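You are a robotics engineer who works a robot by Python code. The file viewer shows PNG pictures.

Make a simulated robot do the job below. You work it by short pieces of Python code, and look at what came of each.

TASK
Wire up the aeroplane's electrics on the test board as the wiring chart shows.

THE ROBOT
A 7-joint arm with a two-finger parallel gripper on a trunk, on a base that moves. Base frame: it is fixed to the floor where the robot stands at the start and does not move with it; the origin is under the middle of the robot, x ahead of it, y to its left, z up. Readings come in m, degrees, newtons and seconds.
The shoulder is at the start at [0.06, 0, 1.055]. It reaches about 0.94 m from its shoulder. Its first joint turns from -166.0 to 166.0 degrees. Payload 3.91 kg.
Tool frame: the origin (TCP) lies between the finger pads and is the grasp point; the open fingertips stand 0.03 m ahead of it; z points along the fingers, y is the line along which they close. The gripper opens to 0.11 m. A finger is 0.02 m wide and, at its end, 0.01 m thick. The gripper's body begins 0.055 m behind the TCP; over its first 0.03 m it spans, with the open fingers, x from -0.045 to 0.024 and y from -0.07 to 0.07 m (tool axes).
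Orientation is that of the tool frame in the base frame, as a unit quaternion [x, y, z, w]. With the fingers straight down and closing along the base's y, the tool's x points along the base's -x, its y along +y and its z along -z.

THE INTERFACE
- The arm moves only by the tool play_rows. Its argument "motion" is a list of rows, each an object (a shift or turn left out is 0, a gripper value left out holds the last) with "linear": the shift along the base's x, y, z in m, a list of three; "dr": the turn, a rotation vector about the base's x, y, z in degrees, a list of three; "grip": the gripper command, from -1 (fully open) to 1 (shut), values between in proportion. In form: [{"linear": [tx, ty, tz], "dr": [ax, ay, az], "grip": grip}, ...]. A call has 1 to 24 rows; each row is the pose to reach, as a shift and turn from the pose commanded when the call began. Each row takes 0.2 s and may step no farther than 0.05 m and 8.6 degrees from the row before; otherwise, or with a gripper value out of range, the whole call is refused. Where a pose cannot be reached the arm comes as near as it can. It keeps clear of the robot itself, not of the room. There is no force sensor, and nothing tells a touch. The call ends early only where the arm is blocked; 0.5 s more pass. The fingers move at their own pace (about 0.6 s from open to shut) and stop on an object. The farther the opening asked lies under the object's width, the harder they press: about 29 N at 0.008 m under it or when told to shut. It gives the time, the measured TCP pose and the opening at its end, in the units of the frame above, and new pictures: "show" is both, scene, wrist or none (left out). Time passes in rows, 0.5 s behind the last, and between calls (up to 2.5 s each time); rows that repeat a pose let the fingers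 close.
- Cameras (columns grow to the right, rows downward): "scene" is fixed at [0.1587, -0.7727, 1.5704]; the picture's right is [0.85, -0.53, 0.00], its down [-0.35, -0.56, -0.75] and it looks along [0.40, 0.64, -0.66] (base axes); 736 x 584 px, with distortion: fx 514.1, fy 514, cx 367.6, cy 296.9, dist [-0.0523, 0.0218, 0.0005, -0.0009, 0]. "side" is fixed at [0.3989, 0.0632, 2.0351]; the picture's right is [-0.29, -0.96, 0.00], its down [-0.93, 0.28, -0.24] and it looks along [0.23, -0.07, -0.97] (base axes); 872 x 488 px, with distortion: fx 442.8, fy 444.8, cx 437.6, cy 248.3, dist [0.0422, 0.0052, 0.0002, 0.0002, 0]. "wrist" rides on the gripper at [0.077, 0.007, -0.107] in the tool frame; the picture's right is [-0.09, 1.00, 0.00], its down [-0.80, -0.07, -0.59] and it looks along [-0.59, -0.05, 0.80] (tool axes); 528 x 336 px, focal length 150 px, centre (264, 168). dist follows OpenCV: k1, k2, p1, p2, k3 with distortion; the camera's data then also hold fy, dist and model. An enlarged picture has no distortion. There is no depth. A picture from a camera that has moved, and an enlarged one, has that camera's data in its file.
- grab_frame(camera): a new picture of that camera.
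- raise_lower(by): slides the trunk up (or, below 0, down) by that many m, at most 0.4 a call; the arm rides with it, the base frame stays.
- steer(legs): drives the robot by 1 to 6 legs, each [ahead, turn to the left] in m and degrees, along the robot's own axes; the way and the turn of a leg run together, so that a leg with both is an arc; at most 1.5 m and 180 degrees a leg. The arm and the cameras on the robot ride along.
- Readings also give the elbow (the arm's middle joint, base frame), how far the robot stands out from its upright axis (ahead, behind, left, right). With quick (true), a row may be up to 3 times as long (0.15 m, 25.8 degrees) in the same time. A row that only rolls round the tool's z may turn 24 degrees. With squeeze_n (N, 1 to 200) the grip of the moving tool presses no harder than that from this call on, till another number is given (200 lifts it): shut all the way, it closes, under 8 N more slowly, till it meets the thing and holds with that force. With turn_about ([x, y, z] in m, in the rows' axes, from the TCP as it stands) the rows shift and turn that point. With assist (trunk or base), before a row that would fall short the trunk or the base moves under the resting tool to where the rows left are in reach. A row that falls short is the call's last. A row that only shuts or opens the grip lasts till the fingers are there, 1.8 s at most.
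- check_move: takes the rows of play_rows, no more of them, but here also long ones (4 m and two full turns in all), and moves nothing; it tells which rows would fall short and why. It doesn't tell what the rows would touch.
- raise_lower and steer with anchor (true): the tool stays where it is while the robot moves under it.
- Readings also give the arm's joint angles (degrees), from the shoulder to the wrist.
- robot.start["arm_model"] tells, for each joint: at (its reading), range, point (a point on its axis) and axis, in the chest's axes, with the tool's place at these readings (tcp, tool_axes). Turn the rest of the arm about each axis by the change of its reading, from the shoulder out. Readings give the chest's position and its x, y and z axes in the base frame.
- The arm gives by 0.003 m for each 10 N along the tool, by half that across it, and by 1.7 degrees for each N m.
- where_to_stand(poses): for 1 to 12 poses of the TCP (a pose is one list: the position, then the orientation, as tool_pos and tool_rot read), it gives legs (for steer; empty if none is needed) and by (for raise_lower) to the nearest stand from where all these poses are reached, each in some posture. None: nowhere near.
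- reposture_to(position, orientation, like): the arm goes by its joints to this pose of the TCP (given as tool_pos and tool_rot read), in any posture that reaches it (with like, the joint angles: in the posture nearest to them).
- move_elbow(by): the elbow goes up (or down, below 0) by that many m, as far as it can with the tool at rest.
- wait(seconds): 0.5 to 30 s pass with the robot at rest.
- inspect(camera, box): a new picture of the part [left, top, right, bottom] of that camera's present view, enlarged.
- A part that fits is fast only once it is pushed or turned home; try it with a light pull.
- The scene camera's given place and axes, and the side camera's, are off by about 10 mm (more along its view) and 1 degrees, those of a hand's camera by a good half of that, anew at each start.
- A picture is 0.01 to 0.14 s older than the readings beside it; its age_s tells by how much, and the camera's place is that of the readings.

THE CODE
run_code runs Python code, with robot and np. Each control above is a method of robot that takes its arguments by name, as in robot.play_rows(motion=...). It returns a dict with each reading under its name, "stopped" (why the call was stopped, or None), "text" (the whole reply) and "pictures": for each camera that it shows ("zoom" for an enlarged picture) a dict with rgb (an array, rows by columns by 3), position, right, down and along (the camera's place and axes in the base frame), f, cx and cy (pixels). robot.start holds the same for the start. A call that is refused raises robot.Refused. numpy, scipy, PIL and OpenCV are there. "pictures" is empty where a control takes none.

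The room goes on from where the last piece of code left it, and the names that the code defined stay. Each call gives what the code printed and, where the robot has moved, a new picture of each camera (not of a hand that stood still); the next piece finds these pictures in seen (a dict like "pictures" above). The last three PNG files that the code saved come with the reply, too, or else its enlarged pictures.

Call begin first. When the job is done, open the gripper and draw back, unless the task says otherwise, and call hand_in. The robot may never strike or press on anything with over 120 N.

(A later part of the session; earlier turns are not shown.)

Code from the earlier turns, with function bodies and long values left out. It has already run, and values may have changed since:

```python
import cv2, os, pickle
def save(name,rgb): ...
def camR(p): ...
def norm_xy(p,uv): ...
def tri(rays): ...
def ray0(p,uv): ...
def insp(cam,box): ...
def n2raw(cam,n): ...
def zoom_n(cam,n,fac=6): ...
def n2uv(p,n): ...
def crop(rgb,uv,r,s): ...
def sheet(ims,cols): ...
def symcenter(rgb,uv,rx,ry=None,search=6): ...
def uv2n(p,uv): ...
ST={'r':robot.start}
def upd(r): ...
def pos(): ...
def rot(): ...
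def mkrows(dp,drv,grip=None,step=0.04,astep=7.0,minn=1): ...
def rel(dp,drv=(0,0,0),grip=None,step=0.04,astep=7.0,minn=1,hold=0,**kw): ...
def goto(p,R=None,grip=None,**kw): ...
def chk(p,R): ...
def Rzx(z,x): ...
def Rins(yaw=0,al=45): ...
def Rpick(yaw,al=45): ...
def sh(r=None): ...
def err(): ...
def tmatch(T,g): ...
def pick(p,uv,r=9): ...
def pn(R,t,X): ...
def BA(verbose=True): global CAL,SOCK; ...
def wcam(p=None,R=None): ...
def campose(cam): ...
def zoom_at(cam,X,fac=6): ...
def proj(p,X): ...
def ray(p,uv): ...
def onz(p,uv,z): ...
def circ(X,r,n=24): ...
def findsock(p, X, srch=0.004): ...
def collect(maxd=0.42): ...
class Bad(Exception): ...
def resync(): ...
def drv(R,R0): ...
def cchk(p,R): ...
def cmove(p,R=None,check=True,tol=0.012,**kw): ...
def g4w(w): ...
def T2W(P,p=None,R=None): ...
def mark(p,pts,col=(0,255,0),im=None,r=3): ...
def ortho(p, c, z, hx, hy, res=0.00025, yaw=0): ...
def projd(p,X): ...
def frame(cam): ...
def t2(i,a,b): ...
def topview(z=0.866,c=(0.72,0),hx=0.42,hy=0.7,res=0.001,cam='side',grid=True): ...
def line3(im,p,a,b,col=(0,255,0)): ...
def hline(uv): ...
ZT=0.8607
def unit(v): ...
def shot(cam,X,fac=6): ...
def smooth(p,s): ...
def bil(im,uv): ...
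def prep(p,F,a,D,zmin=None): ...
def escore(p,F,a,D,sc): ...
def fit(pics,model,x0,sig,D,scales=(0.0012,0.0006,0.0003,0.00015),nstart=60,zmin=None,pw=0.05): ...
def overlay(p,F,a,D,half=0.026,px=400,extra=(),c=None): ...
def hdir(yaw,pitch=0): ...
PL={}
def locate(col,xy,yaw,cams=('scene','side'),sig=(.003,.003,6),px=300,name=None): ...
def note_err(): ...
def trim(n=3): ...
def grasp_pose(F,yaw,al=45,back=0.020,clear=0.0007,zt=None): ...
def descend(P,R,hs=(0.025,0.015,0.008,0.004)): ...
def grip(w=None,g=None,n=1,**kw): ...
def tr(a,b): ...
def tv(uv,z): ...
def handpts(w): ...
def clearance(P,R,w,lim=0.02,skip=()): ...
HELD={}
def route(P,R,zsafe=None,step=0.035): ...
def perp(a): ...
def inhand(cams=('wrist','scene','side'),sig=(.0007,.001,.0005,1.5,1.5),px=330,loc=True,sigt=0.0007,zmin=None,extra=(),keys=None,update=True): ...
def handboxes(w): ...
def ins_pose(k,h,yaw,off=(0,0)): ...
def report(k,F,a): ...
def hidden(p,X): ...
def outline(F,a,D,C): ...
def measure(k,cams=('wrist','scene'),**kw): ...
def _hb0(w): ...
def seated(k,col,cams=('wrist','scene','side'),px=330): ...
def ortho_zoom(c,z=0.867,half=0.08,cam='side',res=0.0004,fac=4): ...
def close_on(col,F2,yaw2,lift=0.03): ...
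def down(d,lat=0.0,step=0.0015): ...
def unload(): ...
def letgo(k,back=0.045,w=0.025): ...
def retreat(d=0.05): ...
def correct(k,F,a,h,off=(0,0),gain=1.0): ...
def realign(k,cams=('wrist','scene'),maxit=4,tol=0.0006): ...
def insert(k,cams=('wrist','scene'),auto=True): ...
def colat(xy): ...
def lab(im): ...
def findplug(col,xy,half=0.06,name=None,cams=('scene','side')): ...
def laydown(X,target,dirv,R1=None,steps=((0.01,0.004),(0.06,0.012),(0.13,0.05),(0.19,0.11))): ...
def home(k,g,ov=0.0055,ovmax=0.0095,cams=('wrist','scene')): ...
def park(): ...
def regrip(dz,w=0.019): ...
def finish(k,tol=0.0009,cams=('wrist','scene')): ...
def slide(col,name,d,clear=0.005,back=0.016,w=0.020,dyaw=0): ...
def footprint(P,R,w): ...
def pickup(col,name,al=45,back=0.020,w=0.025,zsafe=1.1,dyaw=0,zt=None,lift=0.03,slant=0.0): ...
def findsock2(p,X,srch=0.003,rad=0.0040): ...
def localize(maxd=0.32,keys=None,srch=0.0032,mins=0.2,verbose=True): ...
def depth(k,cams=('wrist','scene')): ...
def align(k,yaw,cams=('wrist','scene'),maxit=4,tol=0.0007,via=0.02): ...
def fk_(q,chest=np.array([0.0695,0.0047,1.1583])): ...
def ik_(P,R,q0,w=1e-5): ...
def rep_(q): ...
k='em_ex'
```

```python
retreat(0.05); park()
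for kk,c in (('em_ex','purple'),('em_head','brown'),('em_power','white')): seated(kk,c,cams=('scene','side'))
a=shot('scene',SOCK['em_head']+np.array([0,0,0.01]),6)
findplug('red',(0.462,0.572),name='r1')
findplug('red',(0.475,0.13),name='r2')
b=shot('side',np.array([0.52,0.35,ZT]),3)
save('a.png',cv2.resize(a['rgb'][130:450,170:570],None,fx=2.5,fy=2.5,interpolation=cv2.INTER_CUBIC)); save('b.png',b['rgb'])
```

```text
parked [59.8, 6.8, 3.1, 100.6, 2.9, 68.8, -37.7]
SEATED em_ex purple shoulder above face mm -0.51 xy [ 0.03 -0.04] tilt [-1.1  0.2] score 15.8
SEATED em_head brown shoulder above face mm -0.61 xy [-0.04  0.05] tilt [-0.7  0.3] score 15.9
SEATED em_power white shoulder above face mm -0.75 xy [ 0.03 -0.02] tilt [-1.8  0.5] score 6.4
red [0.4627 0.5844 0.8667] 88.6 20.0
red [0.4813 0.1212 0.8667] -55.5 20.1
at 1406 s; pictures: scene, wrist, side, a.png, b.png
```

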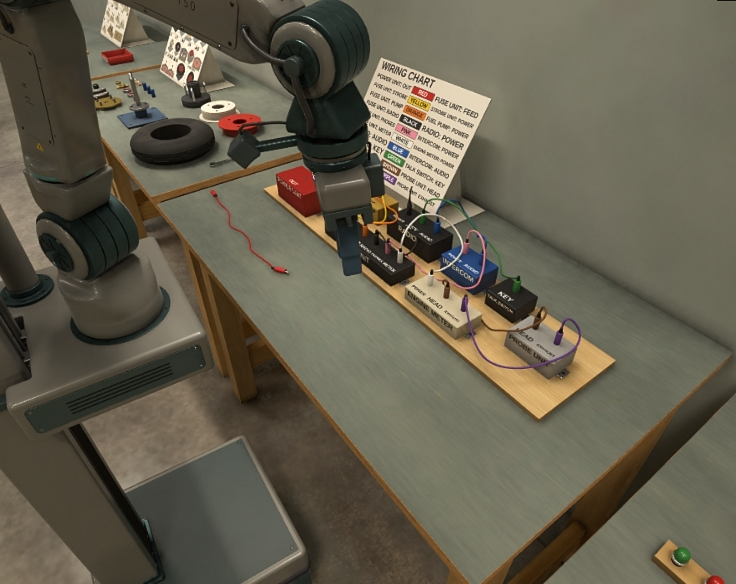

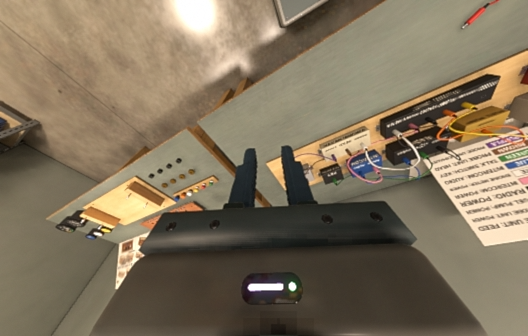

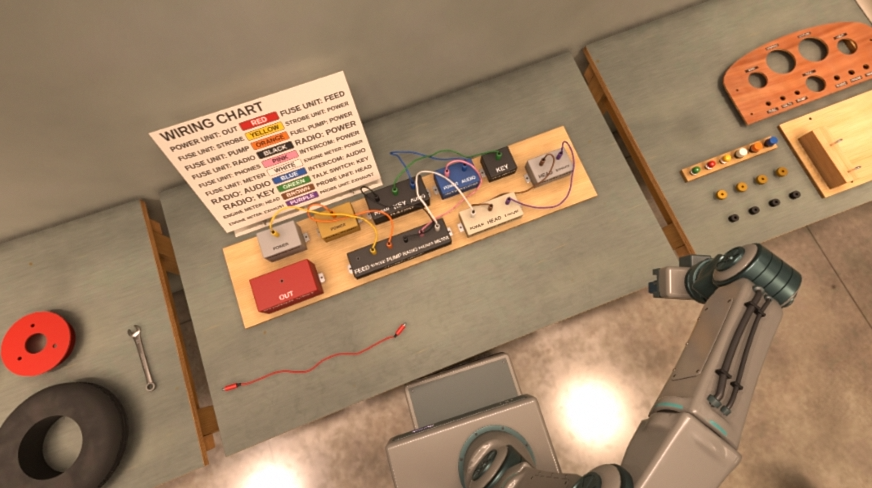

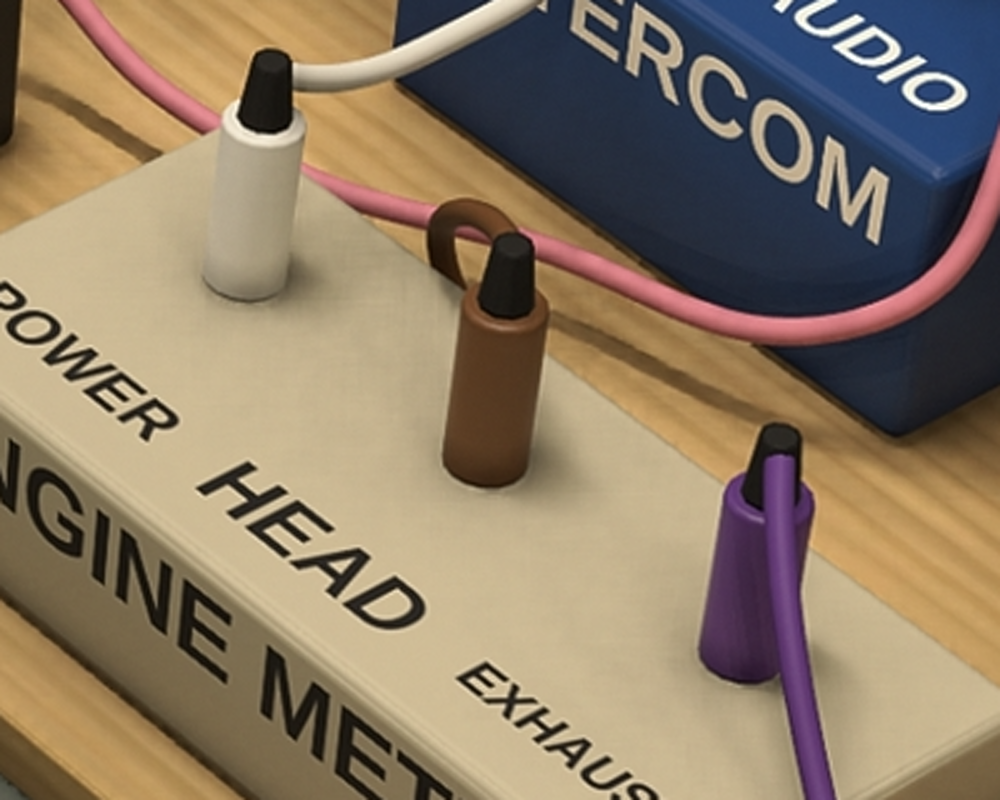

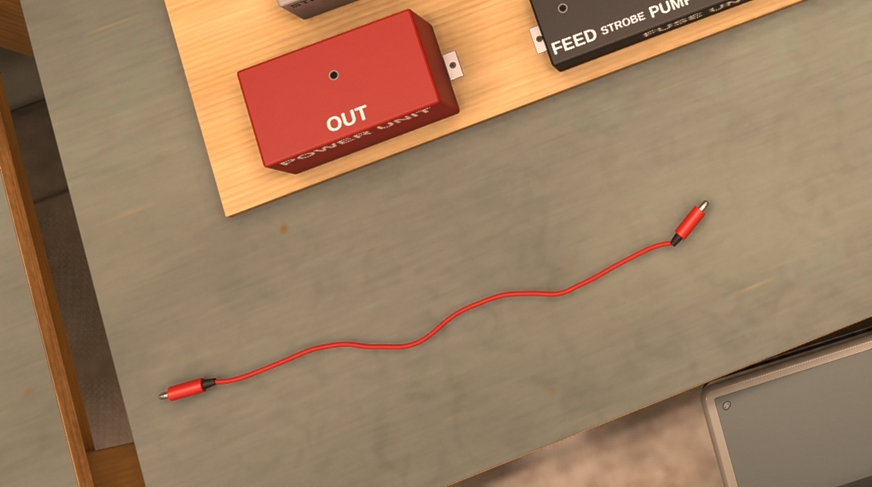

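```python
pickup('red','r1',w=0.024,back=0.020,zsafe=1.15)
print(ST['r']['joint angles'])
```

```text
clear {'finger/table': 0.7}
red [0.4626 0.5846 0.8667] 88.7 8.6
wrist-fixed [-0.1  0.2  0. ]
(array([-0.3,  0.4,  0.6]), array([0.01, 0.36, 0.31]))
red [0.4614 0.5845 0.8667] 88.8 8.5
along shift -0.3
width 0.0106 (array([-0.7,  0.2,  0.8]), array([-0.1 ,  0.47,  0.26]))
loc NONE
inhand d(mm,deg) [ 0.15 -0.74  0.01] [-0.45  0.28] score 8.7
[-19.5, 63.8, 43.4, 99.7, 20.7, -4.7, 102.4]
at 1424 s; pictures: scene, wrist, side, 2604_zoom.png, 2609_zoom.png, 2610_zoom.png
```

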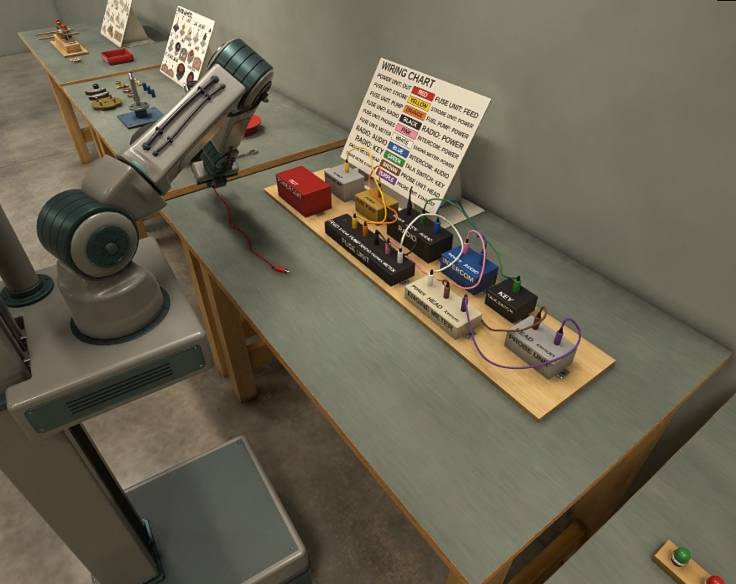

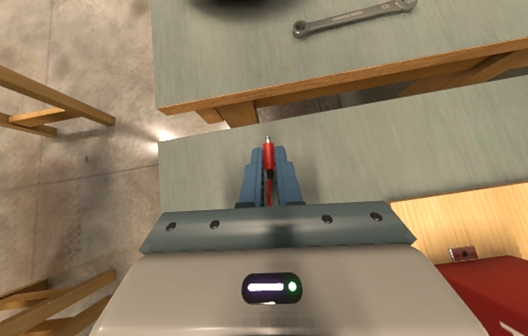

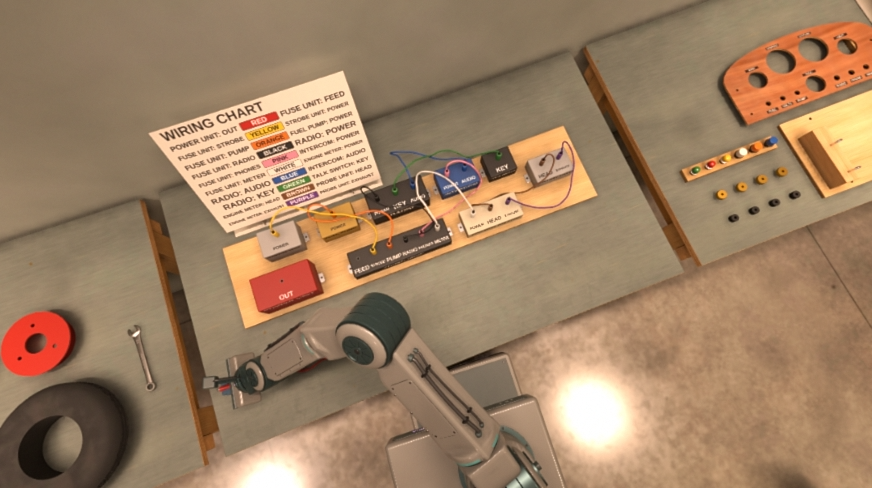

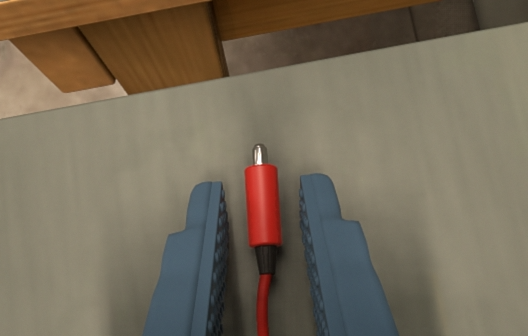

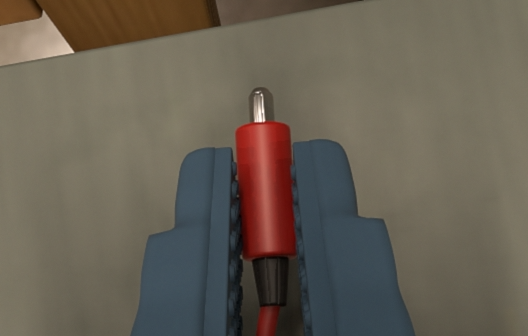

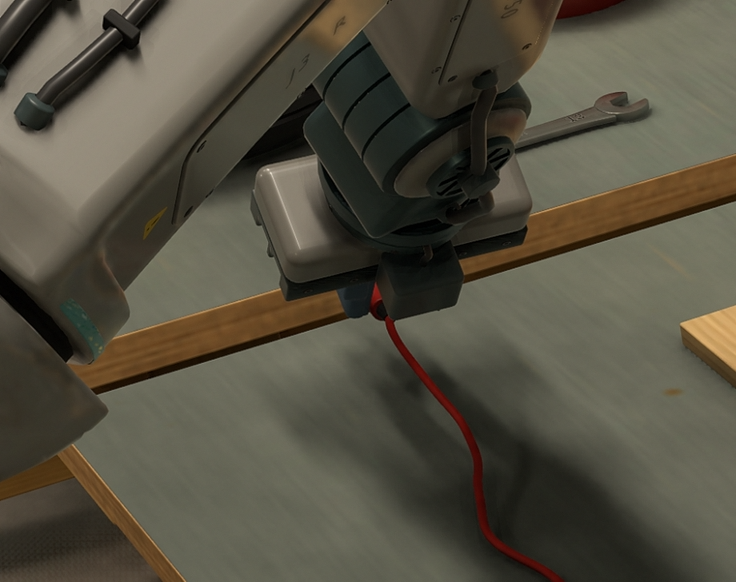

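```python
cmove((0.50,0.49,1.03),Rpick(100,60),step=0.02)
cmove((0.57,0.43,1.09),Rins(-40,20),step=0.02)
cmove((0.63,0.385,1.07),Rins(0,45),step=0.015,hold=3)
print(ST['r']['joint angles'])
a=shot('scene',np.array([0.64,0.33,0.99]),5)
```

```text
[-54.3, 36.6, -9.8, 100.3, -68.7, 28.3, 106.4]
at 1430 s; pictures: scene, wrist, side, 2618_zoom.png
```

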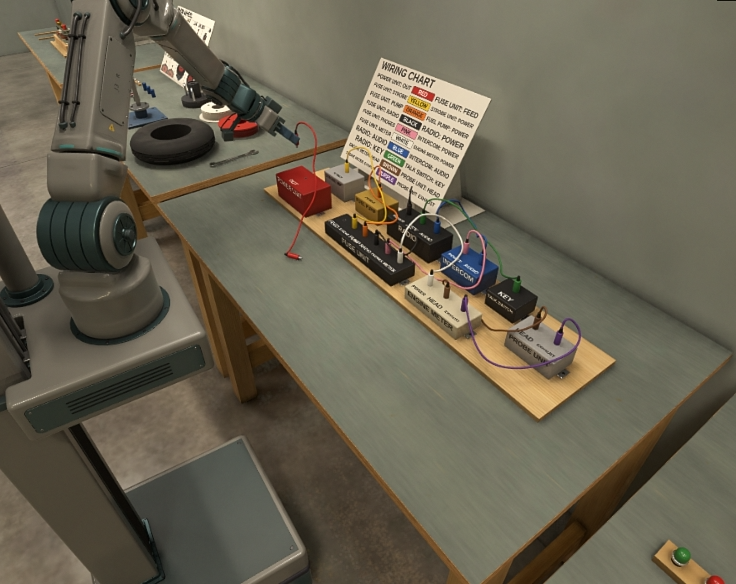

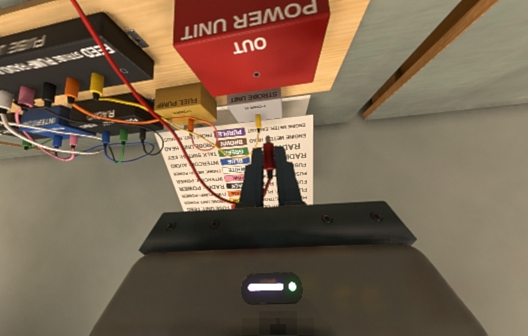

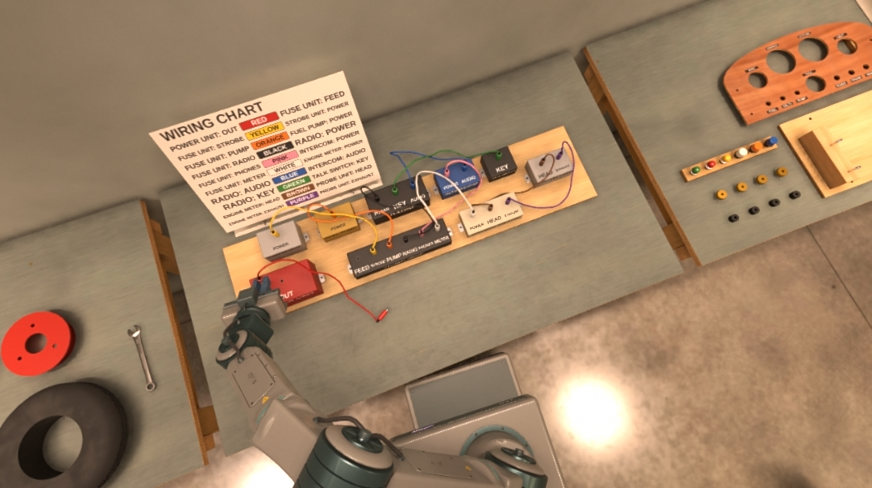

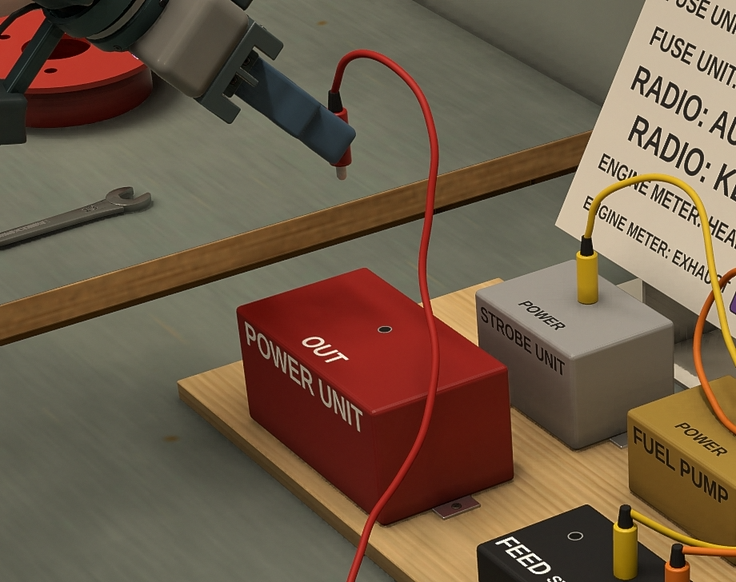

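```python
k='out'; o=align(k,5,tol=0.0006)
```

```text
clear {'finger/power': 5.1}
loc 2 [-0.5 -0.4 -1.5] res 0.1 | inhand d(mm,deg) [-0.3   0.   -0.26] [-0.14  0.92] score 13.5
tip-socket mm [-0.88 -0.59 10.79] tilt deg [-0.05  0.91]
loc 2 [-0.  -0.8  0.6] res 0.2 | inhand d(mm,deg) [-0.63  0.21 -0.05] [-0.09  0.21] score 12.8
tip-socket mm [-0.41  0.15  1.49] tilt deg [-0.01 -0.45]
at 1440 s; pictures: scene, wrist, side, 2631_zoom.png, 2632_zoom.png, 2633_zoom.png
```

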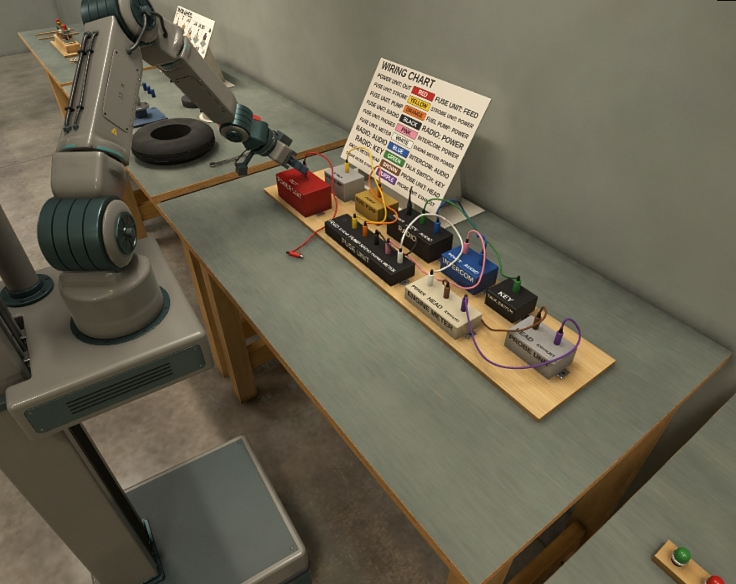

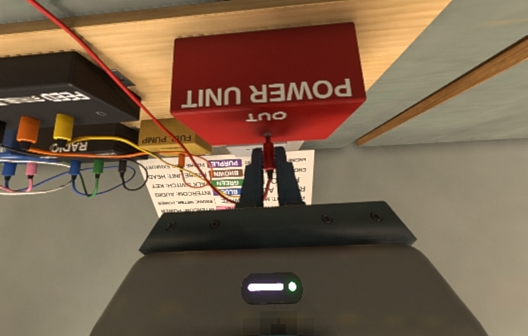

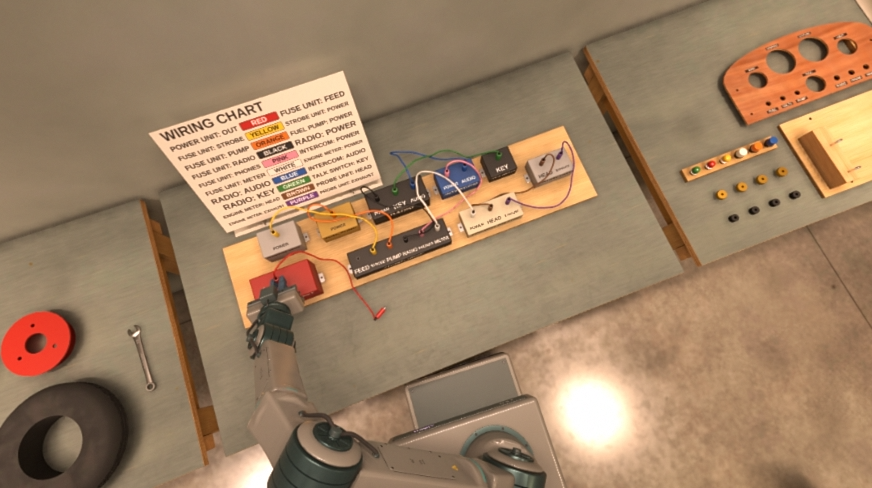

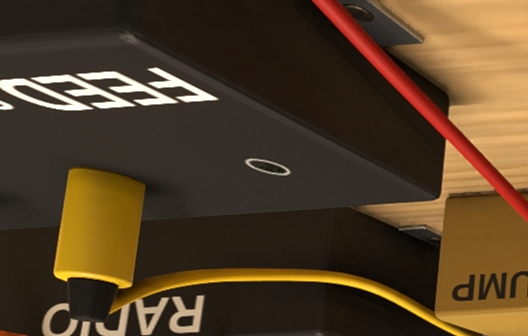

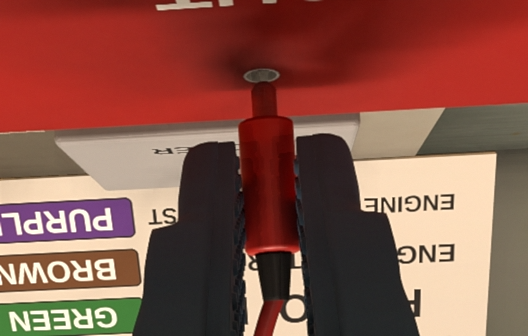

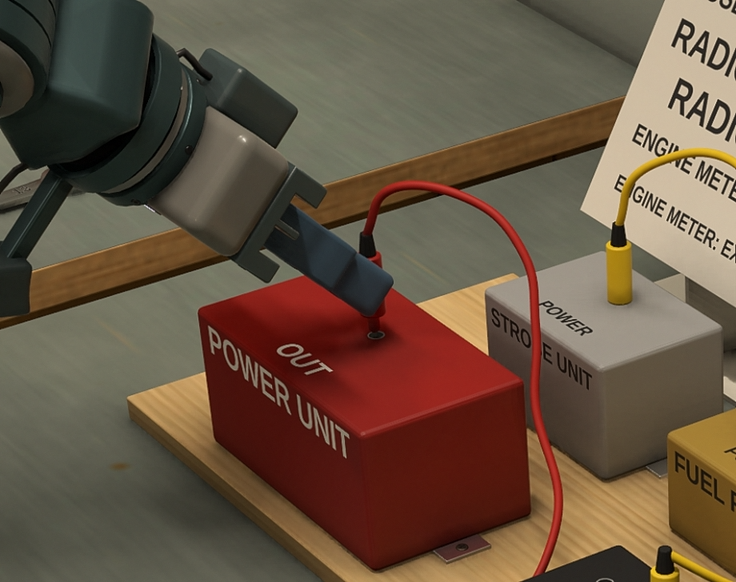

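```python
g=finish(k)
```

```text
loc 2 [-0.5  0.3  0.5] res 0.1 | inhand d(mm,deg) [ 0.    0.02 -0.04] [0.22 0.09] score 11.3
  shoulder above face mm 6.45 lateral [0.1 0.1] err [-0.7 -0.7  2.4]
  entered mm 3.0 of 5.5
loc 1 [ 0.5  0.6 -0.3] res 0.0 | inhand d(mm,deg) [ 0.57 -0.06 -0.06] [0.23 0.05] score 6.8
  shoulder above face mm -0.82 lateral [ 0.5 -0.1] err [-2.5 -1.   8. ]
SEATED out red shoulder above face mm -0.65 xy [ 0.09 -0.04] tilt [-0.7 -0.5] score 15.3
at 1450 s; pictures: scene, wrist, side, a.png
```

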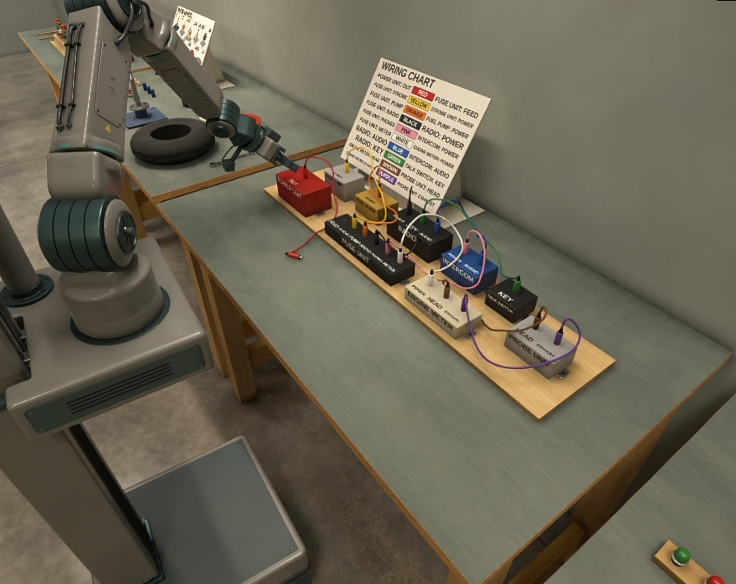

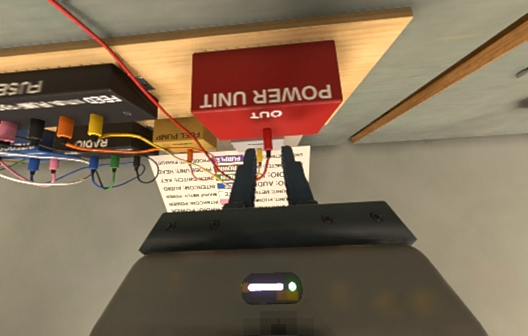

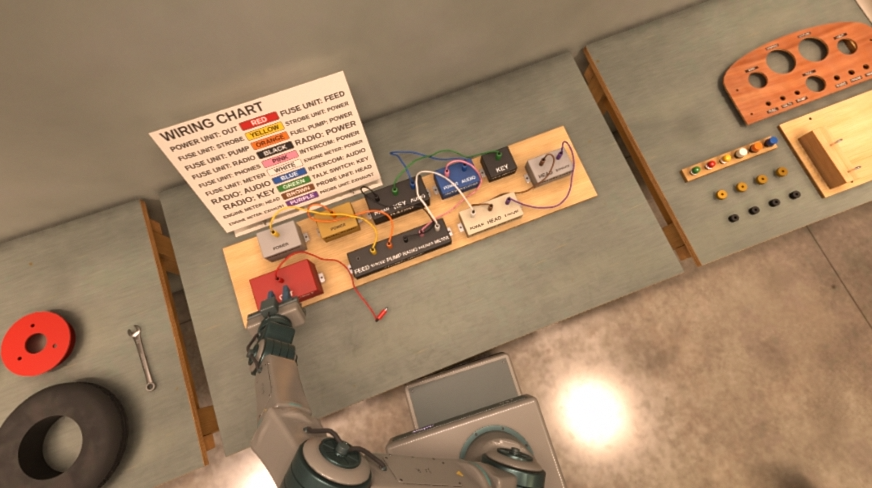

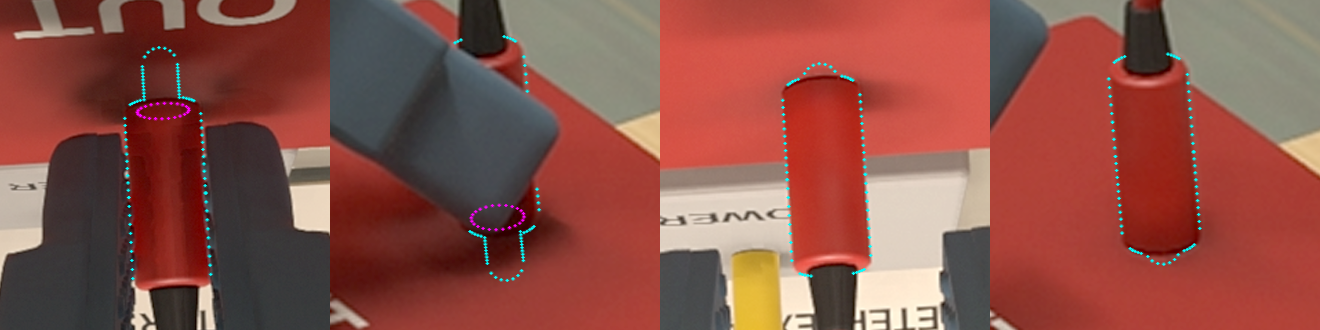

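```python
retreat(0.05); park()
findplug('red',(0.52,0.17),name='r2')
F,yaw=PL['r2']
gp=grasp_pose(F,yaw); P,R=gp[0],gp[1]
print(P,clearance(P,R,0.022))
q=ik_(P,R,np.array([-20,40,0,100,0,30,-120.]));print(q.round(0))
```

```text
parked [55.7, 6.6, -1.3, 100.8, 3.2, 68.4, -38.0]
red [0.5331 0.1565 0.8667] -56.4 19.7
[0.5142 0.1849 0.8897] {'finger/table': 0.7}
[-84.  67. -48. 117.   3.  24. -73.]
at 1462 s; pictures: scene, wrist, side, 2661_zoom.png, 2662_zoom.png, 2663_zoom.png
```

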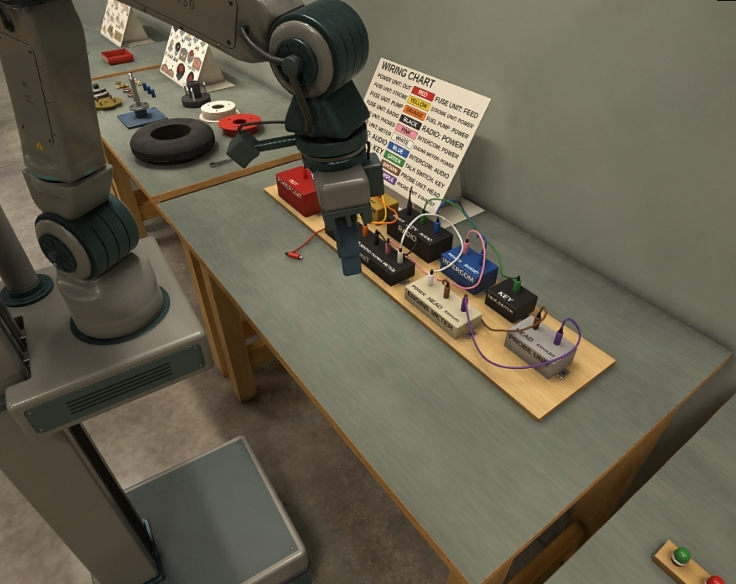

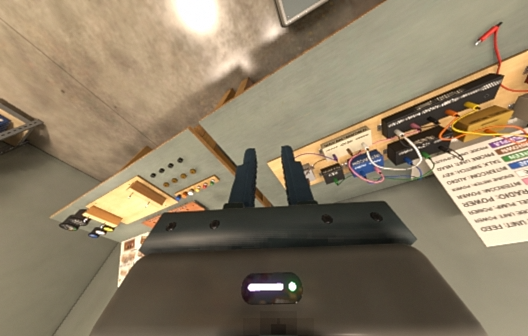

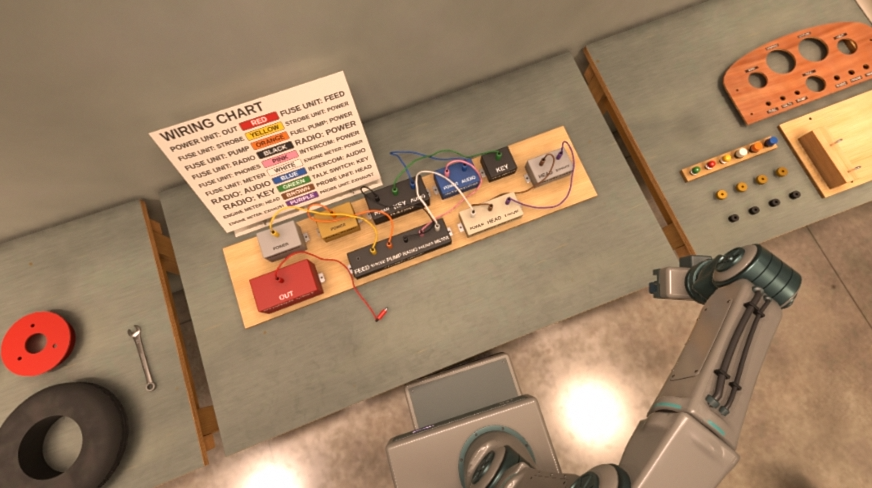

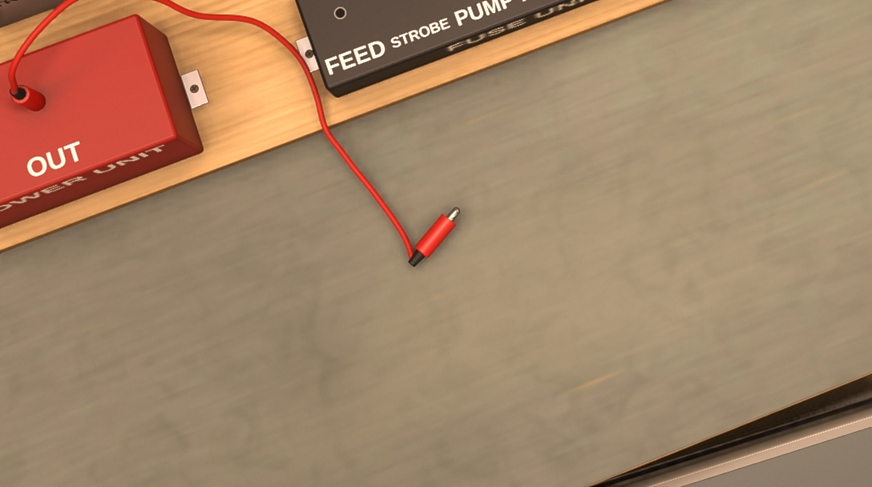

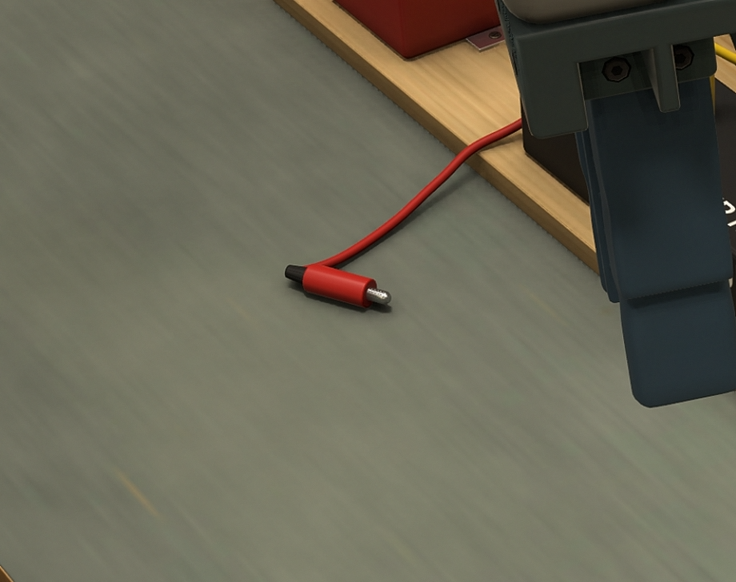

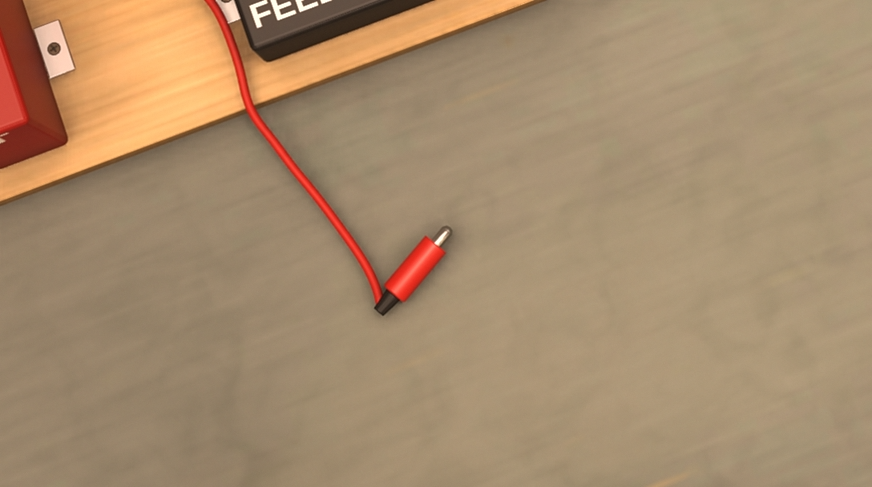

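```python
pickup('red','r2',w=0.021,back=0.019,zsafe=1.15)
print(ST['r']['joint angles'])
```

```text
clear {'finger/table': 0.7}
red [0.5339 0.1578 0.8667] -56.1 9.0
wrist-fixed [0.8 1.3 0. ]
(array([-1.8,  0.6, -0.1]), array([0.12, 0.  , 0.04]))
red [0.5337 0.1579 0.8667] -55.9 8.5
along shift 0.6
width 0.0103 (array([-2.4,  0.3, -1. ]), array([0.12, 0.  , 0.04]))
loc 1 [-0.1 -1.3 -0. ] res 0.1 | inhand d(mm,deg) [1.31 0.52 0.51] [ 0.87 -0.76] score 12.9
[-13.4, 54.8, 37.6, 118.7, -83.8, 75.6, -11.3]
at 1479 s; pictures: scene, wrist, side, 2685_zoom.png, 2686_zoom.png, 2687_zoom.png
```

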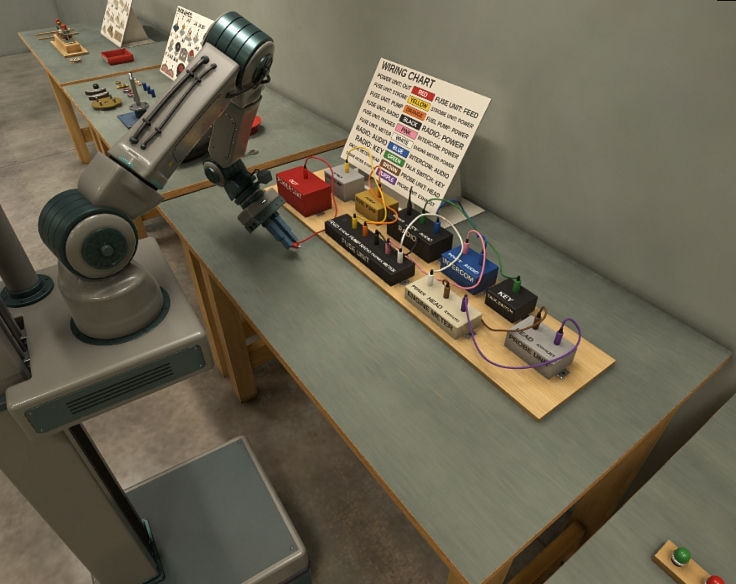

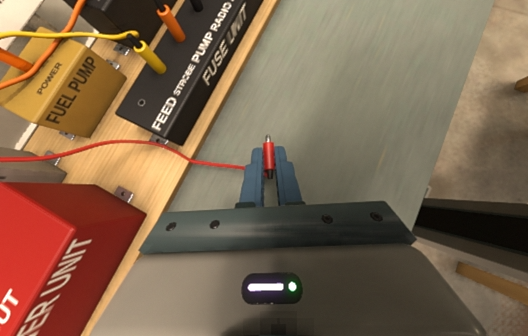

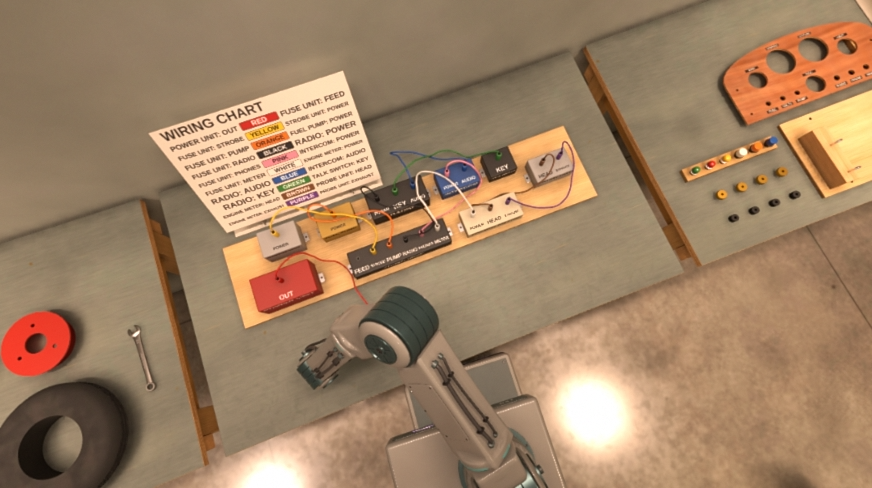

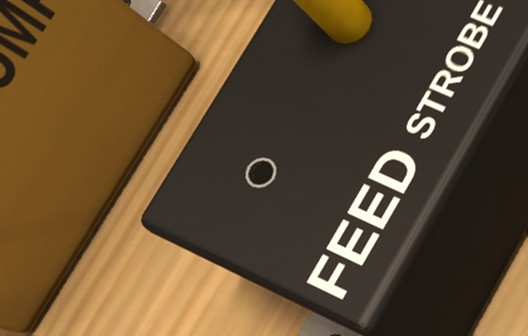

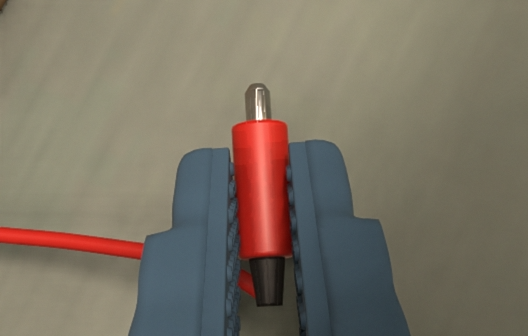

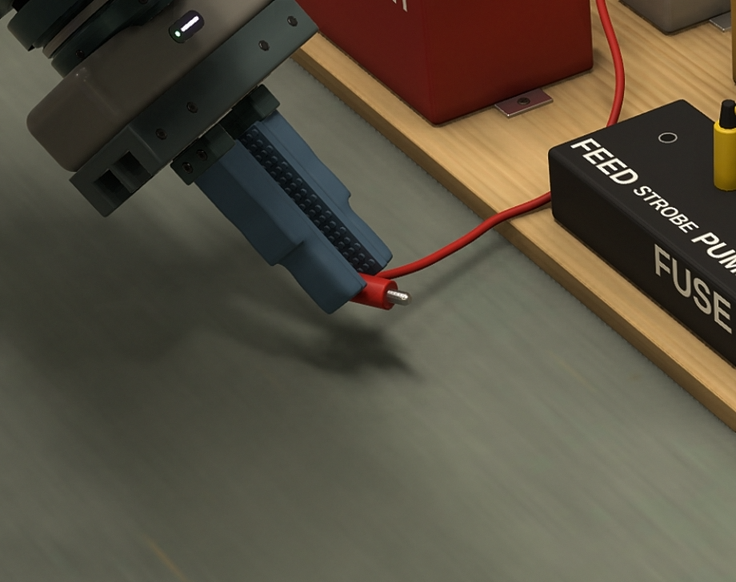

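```python
cmove((0.54,0.19,1.04),Rpick(-100,60),step=0.02)
cmove((0.60,0.21,1.10),Rins(40,20),step=0.02)
cmove((0.66,0.21,1.07),Rins(8,45),step=0.015)
cmove((0.652,0.19,1.00),Rins(5,45),step=0.012,hold=3)
print(ST['r']['joint angles'])
a=shot('scene',np.array([0.67,0.24,0.96]),6)
```

```text
[-9.0, 35.7, 18.8, 123.1, -134.8, 31.1, 145.6]
at 1487 s; pictures: scene, wrist, side, 2697_zoom.png
```

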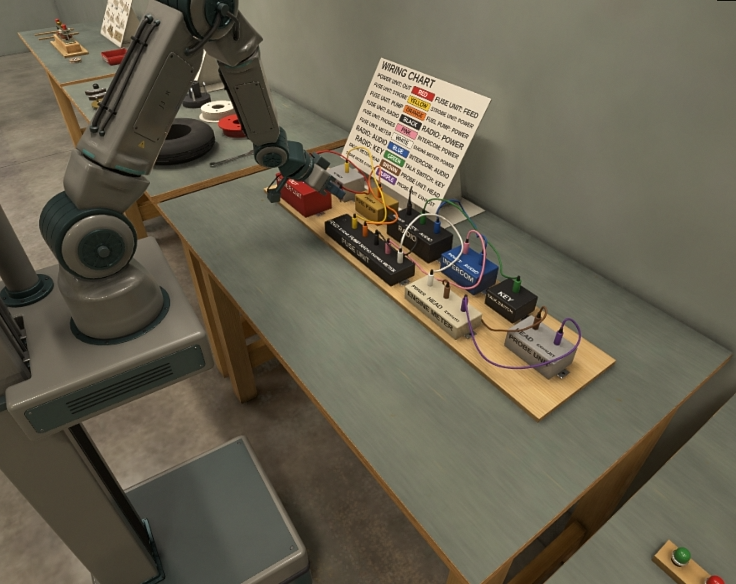

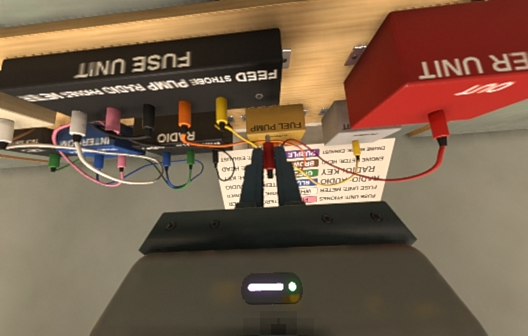

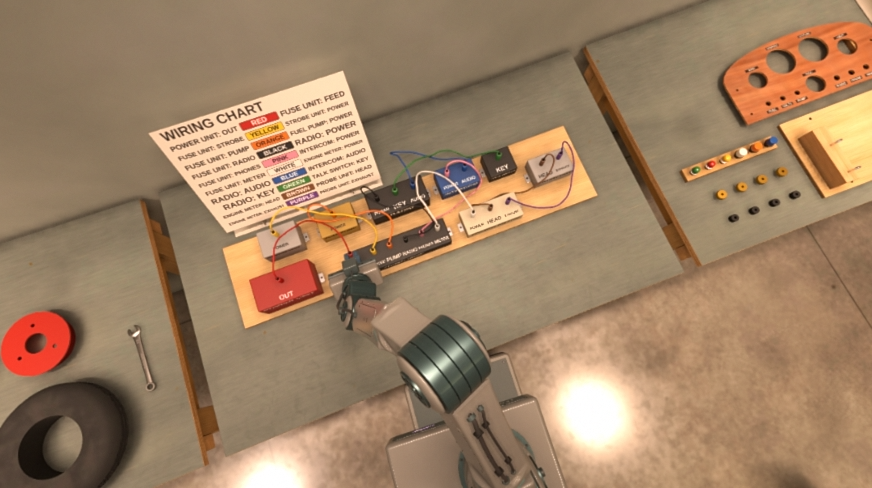

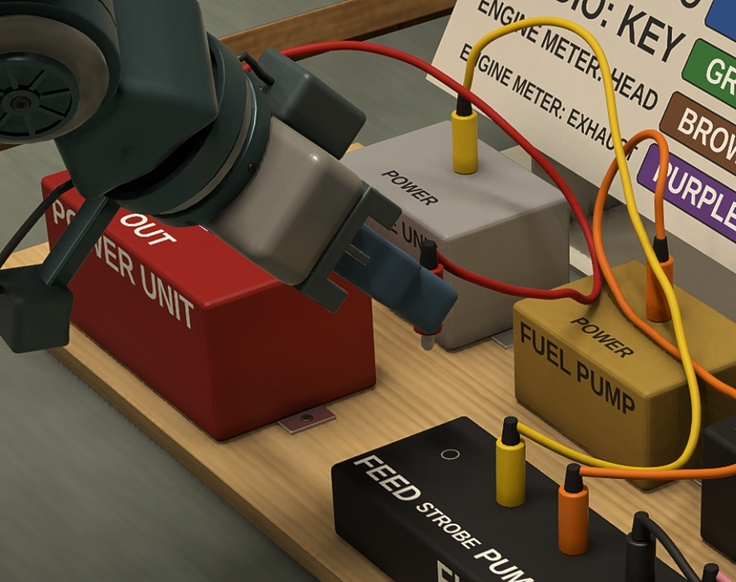

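```python
k='f_feed'
for yaw in (-5,5,12):
    R=Rins(yaw,45); print(yaw,clearance(SOCK[k]-R.apply(HELD['F']),R,0.025))
o=align(k,0,tol=0.0006)
print(ST['r']['joint angles'])
```

```text
-5 {'finger/fuse': 5.4, 'finger/plug f_strobe': 13.0}
5 {'finger/fuse': 5.4, 'finger/plug f_strobe': 8.3}
12 {'finger/fuse': 5.4, 'finger/plug f_strobe': 5.8}
clear {'finger/fuse': 5.0, 'finger/plug f_strobe': 10.6}
loc 1 [-0.2  0.1 -0.4] res 0.0 | inhand d(mm,deg) [-0.67  0.22 -0.11] [0.57 0.03] score 10.0
tip-socket mm [-0.46 -0.53  9.92] tilt deg [-0.54  0.29]
loc 1 [ 0.1 -0.   0.3] res 0.0 | inhand d(mm,deg) [-0.1   0.04 -0.06] [ 0.33 -0.22] score 10.4
tip-socket mm [ 0.71 -0.43  1.37] tilt deg [-0.29  0.04]
loc 1 [-0.  -0.4 -0.1] res 0.0 | inhand d(mm,deg) [-0.65  0.18 -0.12] [ 1.45 -0.03] score 10.1
tip-socket mm [0.42 0.73 1.24] tilt deg [-1.42  0.24]
loc 1 [-0.  -1.4  0. ] res 0.1 | inhand d(mm,deg) [-0.98  0.33 -0.13] [ 1.02 -0.01] score 10.4
tip-socket mm [0.12 0.87 1.54] tilt deg [ 0.65 -0.26]
[-9.6, 44.0, 19.3, 122.2, -138.5, 41.5, 152.9]
at 1494 s; pictures: scene, wrist, side, 2716_zoom.png, 2717_zoom.png, 2718_zoom.png
```

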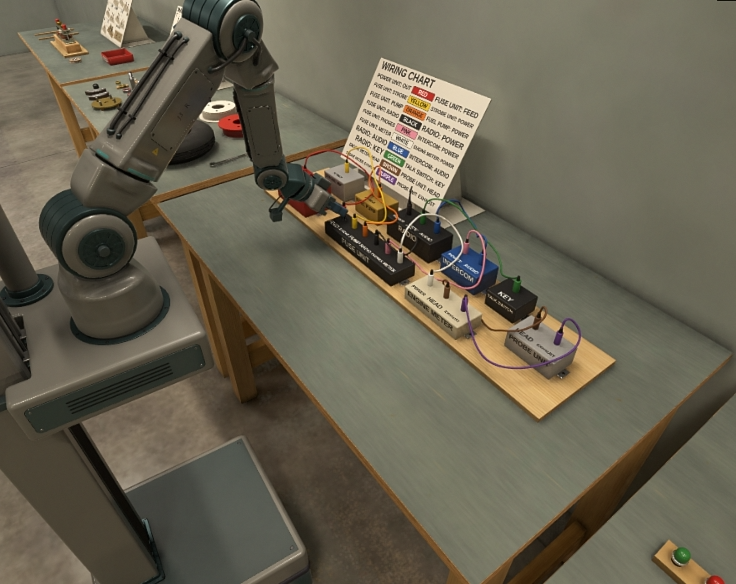

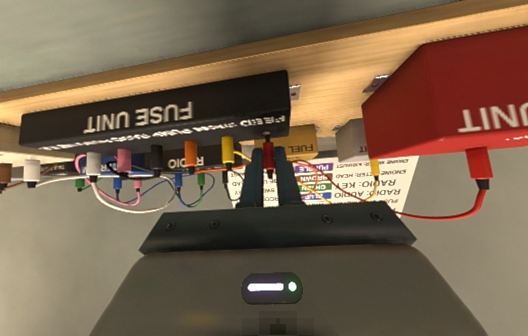

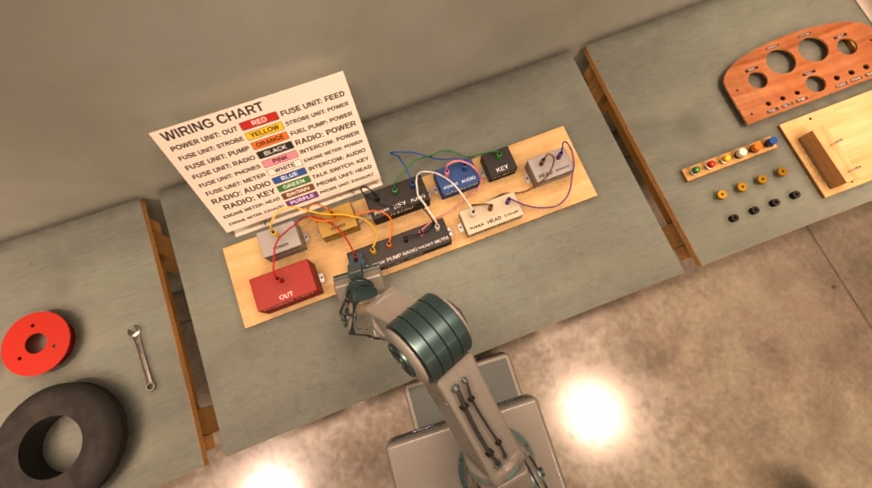

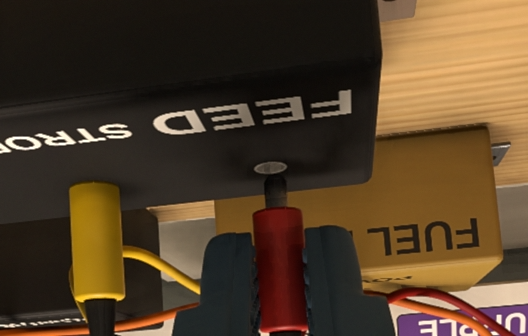

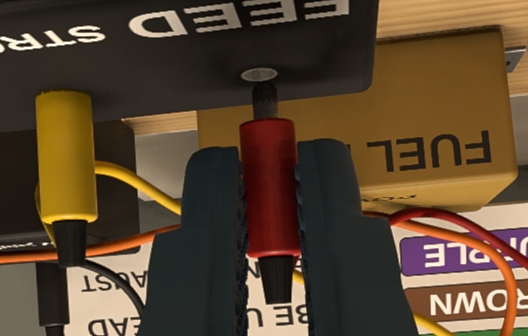

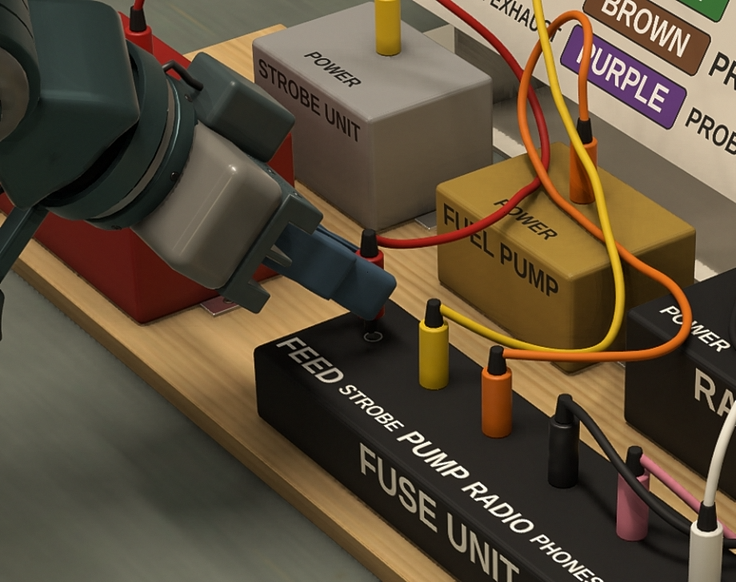

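```python
g=finish(k,tol=0.0008)
```

```text
loc 1 [ 0.1 -0.2  0.3] res 0.0 | inhand d(mm,deg) [ 1.9  -0.56  0.11] [ 0.69 -0.16] score 9.2
tip-socket mm [-0.52  0.05  1.87] tilt deg [-0.44 -0.16]
loc 1 [-0.2 -0.1 -0.5] res 0.0 | inhand d(mm,deg) [-0.33  0.19 -0.05] [-0.31 -0.09] score 9.1
  shoulder above face mm 5.02 lateral [-1.3 -0. ] err [0.3 0.4 1.2]
  entered mm 4.5 of 5.5
loc NONE
inhand d(mm,deg) [-0.14  1.74 -0.02] [ 0.07 -0.01] score 5.0
  (reading -3.3 scene only -3.39 )  shoulder above face mm -3.39 lateral [-2.4 -0.3] err [-2.3  0.1  4.7]
SEATED f_feed red shoulder above face mm -1.07 xy [-0.07 -0.11] tilt [-0.8  0.4] score 16.6
at 1504 s; pictures: scene, wrist, side, a.png
```

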